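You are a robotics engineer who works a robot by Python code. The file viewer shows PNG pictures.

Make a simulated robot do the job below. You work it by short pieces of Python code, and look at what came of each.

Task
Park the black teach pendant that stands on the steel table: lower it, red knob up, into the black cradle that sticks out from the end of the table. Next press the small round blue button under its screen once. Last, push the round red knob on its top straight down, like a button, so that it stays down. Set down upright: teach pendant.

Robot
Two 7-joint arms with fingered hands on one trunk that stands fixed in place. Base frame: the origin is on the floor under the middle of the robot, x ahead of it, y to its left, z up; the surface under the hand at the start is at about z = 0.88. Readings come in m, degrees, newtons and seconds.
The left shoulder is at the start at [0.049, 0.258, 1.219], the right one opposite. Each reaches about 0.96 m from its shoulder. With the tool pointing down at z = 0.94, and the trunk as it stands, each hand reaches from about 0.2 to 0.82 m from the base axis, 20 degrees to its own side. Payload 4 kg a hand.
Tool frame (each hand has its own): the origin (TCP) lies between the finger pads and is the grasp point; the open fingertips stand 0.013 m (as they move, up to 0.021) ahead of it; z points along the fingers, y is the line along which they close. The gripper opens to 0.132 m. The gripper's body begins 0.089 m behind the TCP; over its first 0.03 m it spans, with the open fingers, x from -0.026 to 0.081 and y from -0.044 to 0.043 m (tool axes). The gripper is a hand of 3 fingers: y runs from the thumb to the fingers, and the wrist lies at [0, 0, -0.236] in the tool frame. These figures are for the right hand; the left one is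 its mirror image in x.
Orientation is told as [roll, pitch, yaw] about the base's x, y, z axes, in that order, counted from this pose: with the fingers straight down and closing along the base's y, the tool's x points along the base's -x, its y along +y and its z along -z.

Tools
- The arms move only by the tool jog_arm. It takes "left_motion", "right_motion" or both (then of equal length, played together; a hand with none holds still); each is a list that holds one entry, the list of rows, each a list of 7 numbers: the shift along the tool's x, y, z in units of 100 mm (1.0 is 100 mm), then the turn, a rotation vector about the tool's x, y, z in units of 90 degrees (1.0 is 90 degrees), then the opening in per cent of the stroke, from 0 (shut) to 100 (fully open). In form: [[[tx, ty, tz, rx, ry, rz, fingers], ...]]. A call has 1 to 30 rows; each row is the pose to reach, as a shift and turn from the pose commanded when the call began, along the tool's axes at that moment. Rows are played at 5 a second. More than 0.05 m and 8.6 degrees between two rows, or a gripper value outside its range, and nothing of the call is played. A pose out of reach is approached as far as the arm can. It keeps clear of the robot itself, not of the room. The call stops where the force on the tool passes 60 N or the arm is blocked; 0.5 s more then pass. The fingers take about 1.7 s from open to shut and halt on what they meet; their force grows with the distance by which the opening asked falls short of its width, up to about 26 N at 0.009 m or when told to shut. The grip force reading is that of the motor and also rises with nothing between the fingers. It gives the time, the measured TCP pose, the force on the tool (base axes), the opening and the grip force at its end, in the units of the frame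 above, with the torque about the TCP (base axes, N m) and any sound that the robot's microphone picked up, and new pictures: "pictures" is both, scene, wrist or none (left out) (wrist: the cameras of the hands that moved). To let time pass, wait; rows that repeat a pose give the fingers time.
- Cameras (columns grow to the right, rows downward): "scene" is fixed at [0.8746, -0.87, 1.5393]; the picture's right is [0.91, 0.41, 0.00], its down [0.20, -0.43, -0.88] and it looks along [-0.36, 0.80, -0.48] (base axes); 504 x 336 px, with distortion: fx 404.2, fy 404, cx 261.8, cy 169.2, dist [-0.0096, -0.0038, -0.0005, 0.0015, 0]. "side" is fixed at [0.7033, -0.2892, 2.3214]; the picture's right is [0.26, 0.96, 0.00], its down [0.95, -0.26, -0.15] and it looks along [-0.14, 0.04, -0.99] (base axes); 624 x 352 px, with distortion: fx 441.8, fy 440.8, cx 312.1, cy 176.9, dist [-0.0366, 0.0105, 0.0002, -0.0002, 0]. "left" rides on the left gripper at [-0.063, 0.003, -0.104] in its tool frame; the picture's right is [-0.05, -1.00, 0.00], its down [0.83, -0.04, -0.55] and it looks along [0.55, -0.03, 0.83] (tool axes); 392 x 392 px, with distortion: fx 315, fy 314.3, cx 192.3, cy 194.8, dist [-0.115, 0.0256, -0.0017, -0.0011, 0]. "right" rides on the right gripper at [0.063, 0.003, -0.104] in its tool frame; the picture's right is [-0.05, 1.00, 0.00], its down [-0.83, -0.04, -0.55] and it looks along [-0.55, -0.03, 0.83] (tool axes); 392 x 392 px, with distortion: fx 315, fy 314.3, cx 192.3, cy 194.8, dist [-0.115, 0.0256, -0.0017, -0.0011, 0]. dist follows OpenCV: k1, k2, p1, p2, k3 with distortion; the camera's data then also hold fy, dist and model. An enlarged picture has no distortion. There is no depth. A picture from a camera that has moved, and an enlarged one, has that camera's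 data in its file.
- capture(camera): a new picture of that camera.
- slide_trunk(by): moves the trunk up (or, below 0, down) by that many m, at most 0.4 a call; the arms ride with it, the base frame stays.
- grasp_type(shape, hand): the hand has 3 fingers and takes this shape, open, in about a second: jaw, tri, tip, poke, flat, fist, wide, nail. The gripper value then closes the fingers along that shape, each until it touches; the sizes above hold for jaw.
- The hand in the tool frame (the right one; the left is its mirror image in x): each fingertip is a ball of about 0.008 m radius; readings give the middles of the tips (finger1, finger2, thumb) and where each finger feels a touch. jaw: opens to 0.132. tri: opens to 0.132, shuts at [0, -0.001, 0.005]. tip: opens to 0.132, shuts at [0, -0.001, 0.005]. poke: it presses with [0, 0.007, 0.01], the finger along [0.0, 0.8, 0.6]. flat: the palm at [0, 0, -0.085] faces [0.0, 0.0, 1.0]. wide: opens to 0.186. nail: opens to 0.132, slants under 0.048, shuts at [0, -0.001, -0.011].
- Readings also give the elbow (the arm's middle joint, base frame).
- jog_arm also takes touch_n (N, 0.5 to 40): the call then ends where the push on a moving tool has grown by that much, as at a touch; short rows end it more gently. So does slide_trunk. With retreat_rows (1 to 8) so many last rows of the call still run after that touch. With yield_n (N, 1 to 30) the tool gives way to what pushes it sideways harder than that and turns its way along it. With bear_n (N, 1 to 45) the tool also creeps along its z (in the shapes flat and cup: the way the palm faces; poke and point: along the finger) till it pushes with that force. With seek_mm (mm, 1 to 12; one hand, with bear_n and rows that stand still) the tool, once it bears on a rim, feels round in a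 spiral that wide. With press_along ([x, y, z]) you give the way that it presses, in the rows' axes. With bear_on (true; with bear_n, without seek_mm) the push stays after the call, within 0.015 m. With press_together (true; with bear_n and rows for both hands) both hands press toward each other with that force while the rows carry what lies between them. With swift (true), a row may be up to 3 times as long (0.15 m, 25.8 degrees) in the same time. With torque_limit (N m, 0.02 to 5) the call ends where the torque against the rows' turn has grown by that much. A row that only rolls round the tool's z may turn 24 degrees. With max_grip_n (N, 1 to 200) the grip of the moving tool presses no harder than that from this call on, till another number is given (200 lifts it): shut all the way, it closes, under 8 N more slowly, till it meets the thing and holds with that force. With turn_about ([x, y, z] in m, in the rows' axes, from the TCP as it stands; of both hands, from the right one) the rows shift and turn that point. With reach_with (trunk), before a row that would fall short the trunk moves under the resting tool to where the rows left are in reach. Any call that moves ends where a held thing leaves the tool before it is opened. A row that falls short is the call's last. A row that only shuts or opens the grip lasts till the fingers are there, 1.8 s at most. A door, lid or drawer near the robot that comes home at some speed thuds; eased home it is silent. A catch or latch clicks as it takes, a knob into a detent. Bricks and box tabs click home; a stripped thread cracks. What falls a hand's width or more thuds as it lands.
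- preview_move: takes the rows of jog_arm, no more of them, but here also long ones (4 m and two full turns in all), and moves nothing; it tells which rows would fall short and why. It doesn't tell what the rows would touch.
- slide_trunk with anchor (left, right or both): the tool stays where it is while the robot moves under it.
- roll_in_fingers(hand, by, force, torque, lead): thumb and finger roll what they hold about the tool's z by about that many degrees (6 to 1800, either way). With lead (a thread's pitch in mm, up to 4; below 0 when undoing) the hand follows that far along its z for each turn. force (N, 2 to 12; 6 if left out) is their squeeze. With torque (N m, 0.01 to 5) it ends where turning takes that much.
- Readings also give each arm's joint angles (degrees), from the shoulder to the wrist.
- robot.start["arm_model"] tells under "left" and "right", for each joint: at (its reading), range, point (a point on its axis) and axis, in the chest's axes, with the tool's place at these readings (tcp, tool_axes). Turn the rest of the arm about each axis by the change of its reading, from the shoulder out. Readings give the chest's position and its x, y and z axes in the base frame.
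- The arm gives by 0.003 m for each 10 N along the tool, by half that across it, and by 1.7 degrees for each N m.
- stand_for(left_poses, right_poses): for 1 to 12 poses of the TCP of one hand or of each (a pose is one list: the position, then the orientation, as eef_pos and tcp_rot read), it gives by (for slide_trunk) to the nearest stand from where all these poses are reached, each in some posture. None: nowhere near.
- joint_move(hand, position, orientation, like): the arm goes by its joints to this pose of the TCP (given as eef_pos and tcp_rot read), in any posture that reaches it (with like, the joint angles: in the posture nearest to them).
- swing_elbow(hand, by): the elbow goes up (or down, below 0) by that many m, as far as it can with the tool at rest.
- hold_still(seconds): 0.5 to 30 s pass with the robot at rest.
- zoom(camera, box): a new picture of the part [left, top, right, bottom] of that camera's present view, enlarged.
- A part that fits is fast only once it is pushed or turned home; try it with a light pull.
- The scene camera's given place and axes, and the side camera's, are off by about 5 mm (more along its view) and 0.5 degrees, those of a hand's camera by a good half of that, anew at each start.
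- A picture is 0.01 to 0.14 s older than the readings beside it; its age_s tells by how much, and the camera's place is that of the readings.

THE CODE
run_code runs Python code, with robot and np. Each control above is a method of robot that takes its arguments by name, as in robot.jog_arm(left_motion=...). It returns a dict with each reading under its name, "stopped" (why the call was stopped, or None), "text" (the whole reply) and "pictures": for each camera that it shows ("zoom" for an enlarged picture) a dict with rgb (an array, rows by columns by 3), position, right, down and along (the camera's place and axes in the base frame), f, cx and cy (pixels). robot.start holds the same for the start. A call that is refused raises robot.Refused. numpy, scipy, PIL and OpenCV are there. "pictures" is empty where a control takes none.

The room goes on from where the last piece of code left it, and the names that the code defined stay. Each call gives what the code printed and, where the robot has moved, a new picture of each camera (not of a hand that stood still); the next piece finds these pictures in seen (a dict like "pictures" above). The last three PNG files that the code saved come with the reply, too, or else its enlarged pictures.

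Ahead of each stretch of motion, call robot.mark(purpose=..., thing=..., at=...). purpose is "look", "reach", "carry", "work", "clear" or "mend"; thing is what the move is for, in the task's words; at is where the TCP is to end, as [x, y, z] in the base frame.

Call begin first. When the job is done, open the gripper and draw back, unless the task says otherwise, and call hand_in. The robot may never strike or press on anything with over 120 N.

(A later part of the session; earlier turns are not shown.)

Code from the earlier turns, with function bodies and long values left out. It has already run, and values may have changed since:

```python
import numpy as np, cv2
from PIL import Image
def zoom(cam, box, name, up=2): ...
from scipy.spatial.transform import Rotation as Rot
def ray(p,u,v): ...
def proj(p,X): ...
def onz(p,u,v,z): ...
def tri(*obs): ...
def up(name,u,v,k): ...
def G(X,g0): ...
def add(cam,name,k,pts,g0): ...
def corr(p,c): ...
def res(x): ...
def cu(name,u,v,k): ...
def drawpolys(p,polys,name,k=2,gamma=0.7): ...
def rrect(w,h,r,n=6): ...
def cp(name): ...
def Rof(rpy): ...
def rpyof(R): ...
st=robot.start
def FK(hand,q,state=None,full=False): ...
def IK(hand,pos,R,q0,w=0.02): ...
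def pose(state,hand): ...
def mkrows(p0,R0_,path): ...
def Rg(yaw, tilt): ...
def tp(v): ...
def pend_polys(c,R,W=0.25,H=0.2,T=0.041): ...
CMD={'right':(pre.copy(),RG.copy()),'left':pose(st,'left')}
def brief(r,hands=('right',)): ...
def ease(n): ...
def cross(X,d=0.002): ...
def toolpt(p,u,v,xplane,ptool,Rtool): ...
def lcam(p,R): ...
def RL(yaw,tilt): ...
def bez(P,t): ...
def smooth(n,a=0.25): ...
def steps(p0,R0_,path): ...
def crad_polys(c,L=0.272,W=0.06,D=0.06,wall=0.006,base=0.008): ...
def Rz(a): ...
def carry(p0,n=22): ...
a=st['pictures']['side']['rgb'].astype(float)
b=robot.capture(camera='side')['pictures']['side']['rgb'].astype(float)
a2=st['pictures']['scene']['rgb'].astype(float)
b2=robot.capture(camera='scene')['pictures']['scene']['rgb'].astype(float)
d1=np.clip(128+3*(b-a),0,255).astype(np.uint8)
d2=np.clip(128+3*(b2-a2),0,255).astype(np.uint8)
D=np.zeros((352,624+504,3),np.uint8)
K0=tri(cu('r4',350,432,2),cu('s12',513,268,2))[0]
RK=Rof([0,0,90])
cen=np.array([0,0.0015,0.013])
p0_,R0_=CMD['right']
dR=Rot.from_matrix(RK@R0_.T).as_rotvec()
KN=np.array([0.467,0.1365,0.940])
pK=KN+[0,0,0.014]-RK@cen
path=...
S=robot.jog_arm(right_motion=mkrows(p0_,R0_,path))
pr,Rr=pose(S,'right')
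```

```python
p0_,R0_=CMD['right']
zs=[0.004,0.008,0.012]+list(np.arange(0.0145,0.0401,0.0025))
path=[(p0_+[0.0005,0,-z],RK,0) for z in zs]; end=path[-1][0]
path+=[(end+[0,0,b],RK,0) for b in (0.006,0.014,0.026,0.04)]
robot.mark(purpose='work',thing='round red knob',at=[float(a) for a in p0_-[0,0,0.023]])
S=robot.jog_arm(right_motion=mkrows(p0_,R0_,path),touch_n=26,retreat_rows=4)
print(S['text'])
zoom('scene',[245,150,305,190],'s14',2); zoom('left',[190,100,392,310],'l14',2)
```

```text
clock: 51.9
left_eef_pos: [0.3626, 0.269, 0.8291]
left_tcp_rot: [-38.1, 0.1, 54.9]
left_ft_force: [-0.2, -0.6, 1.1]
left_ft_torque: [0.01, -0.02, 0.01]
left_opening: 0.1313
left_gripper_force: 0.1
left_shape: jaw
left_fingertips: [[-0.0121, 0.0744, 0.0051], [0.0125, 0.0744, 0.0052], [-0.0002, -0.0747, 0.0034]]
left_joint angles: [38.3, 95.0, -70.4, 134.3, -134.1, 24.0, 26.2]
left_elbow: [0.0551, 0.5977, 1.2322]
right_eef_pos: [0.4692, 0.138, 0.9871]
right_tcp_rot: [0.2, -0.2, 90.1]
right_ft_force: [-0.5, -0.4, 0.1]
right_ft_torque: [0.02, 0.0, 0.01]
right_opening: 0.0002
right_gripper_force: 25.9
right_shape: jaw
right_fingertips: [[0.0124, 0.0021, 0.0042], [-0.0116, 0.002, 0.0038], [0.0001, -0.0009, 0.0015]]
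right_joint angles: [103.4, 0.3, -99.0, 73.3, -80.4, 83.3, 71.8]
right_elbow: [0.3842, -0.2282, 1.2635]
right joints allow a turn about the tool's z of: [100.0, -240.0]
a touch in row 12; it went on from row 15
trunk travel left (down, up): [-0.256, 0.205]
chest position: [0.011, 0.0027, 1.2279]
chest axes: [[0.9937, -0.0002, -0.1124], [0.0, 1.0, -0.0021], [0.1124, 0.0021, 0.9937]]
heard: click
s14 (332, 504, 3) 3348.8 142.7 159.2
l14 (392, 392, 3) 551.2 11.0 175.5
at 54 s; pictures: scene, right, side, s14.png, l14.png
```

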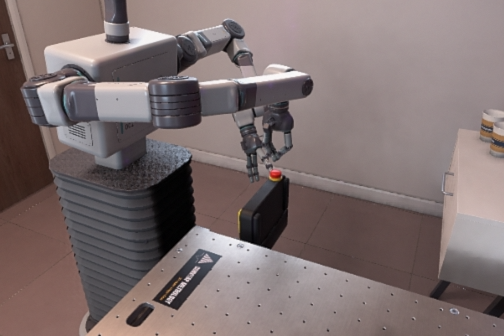

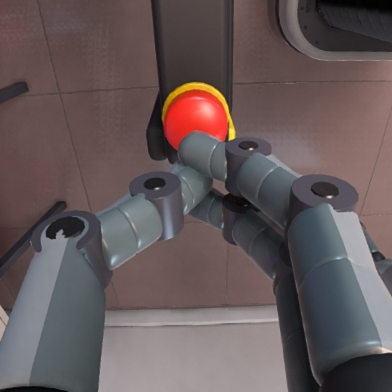

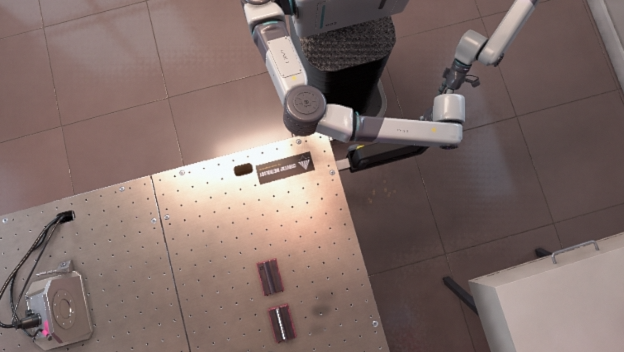

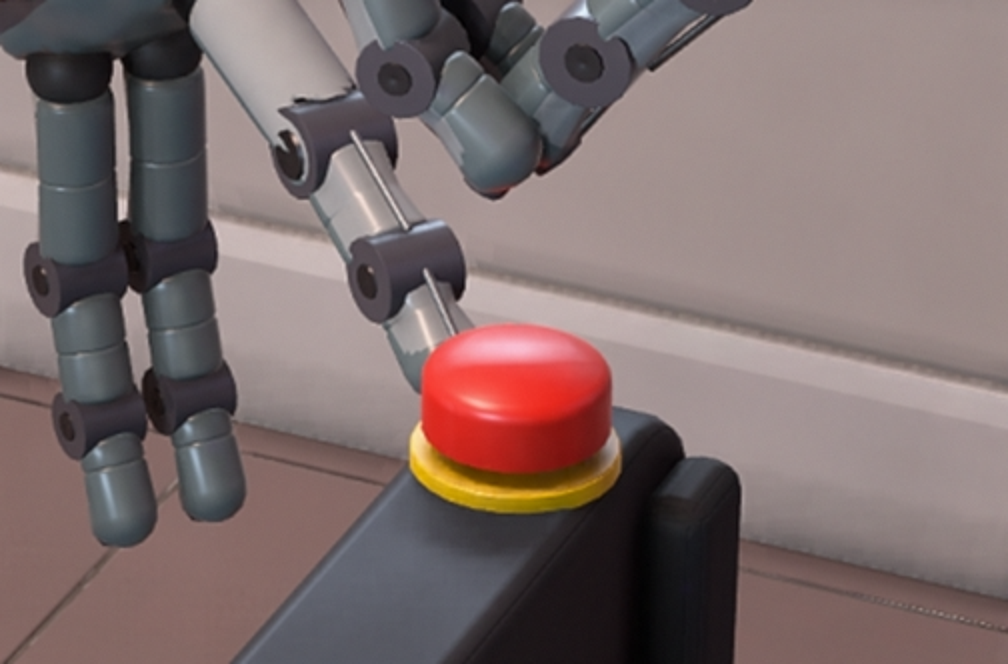

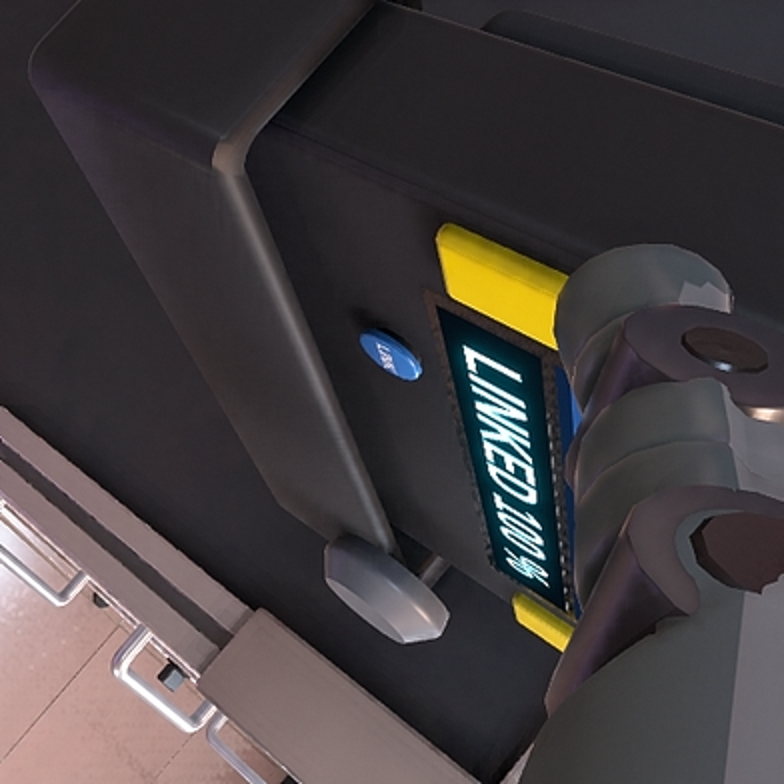

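```python
pr,Rr=pose(S,'right')
pE=pr+[-0.01,-0.09,0.08]
path=[(bez([pr,pr+[0,-0.01,0.06],pE],e),RK,100*(i+1)/8) for i,e in enumerate(smooth(8,0.35))]
print(robot.preview_move(right_motion=mkrows(pr,RK,path))['text'])
robot.mark(purpose='clear',thing='round red knob',at=[float(a) for a in pE])
S=robot.jog_arm(right_motion=mkrows(pr,RK,path))
brief(S,('right','left'))
zoom('scene',[225,160,305,255],'s15',2)
drawpolys(cp('s15'),pend_polys(np.array([0.467,0.0505,0.711]),Rz(-90)),'s15',2)
```

```text
every row is in reach
right fingertips at the last pose, as now bent (base frame): [[0.458, 0.035, 1.062], [0.458, 0.059, 1.062], [0.461, 0.047, 1.064]]
stopped: None clock 58.2
right [0.4586, 0.0494, 1.0662] [0.2, -0.3, 90.1] F [0.1, 0.8, 0.3] T [0.0, 0.02, -0.02] open 0.0613 0.1 [109.6, 15.8, -94.4, 88.3, -77.0, 89.4, 71.9]
left [0.3626, 0.2691, 0.8289] [-38.1, 0.2, 54.9] F [0.9, 0.3, 0.3] T [-0.01, -0.02, -0.04] open 0.1313 0.0 [38.3, 95.0, -70.4, 134.2, -134.0, 23.9, 26.0]
s15 (332, 504, 3) 1408.6 240.9 32.1
at 59 s; pictures: scene, right, side, s15.png
```

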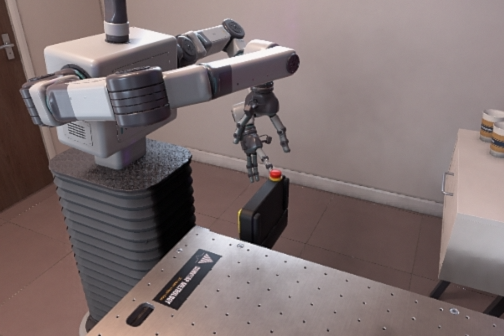

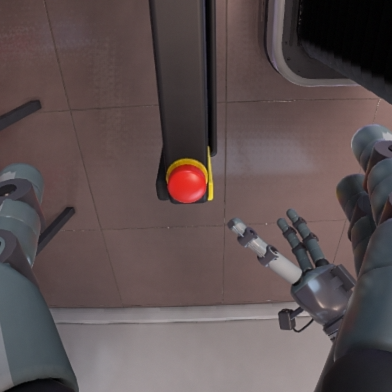

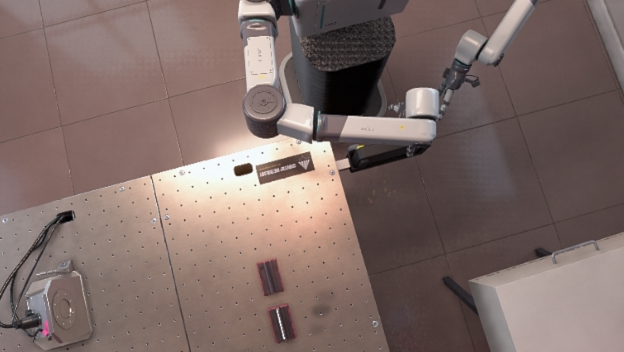

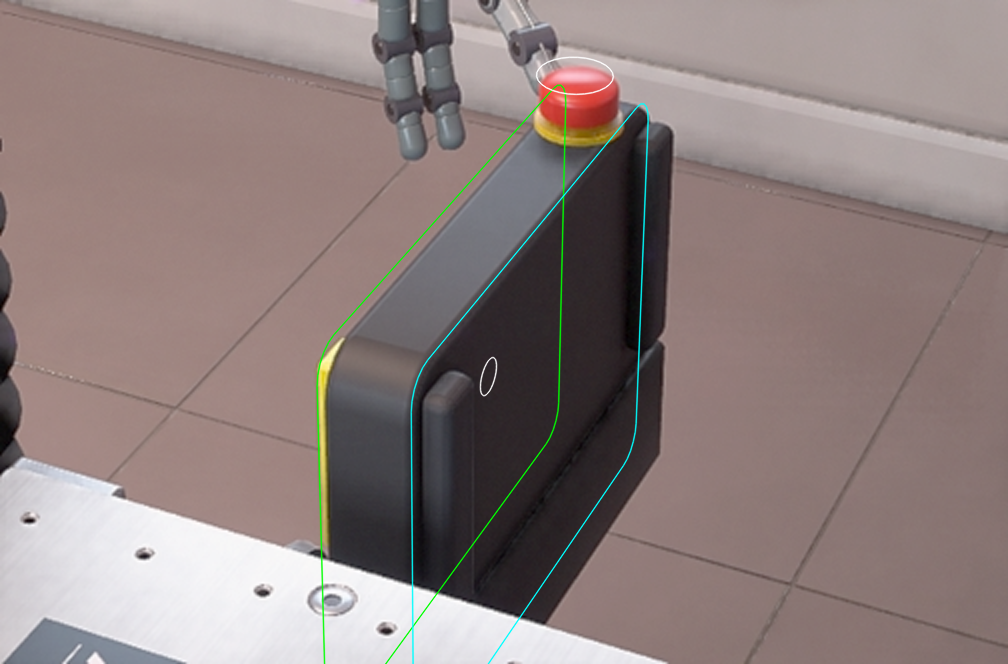

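Request:
hand_in()

```text
Handed in.
```

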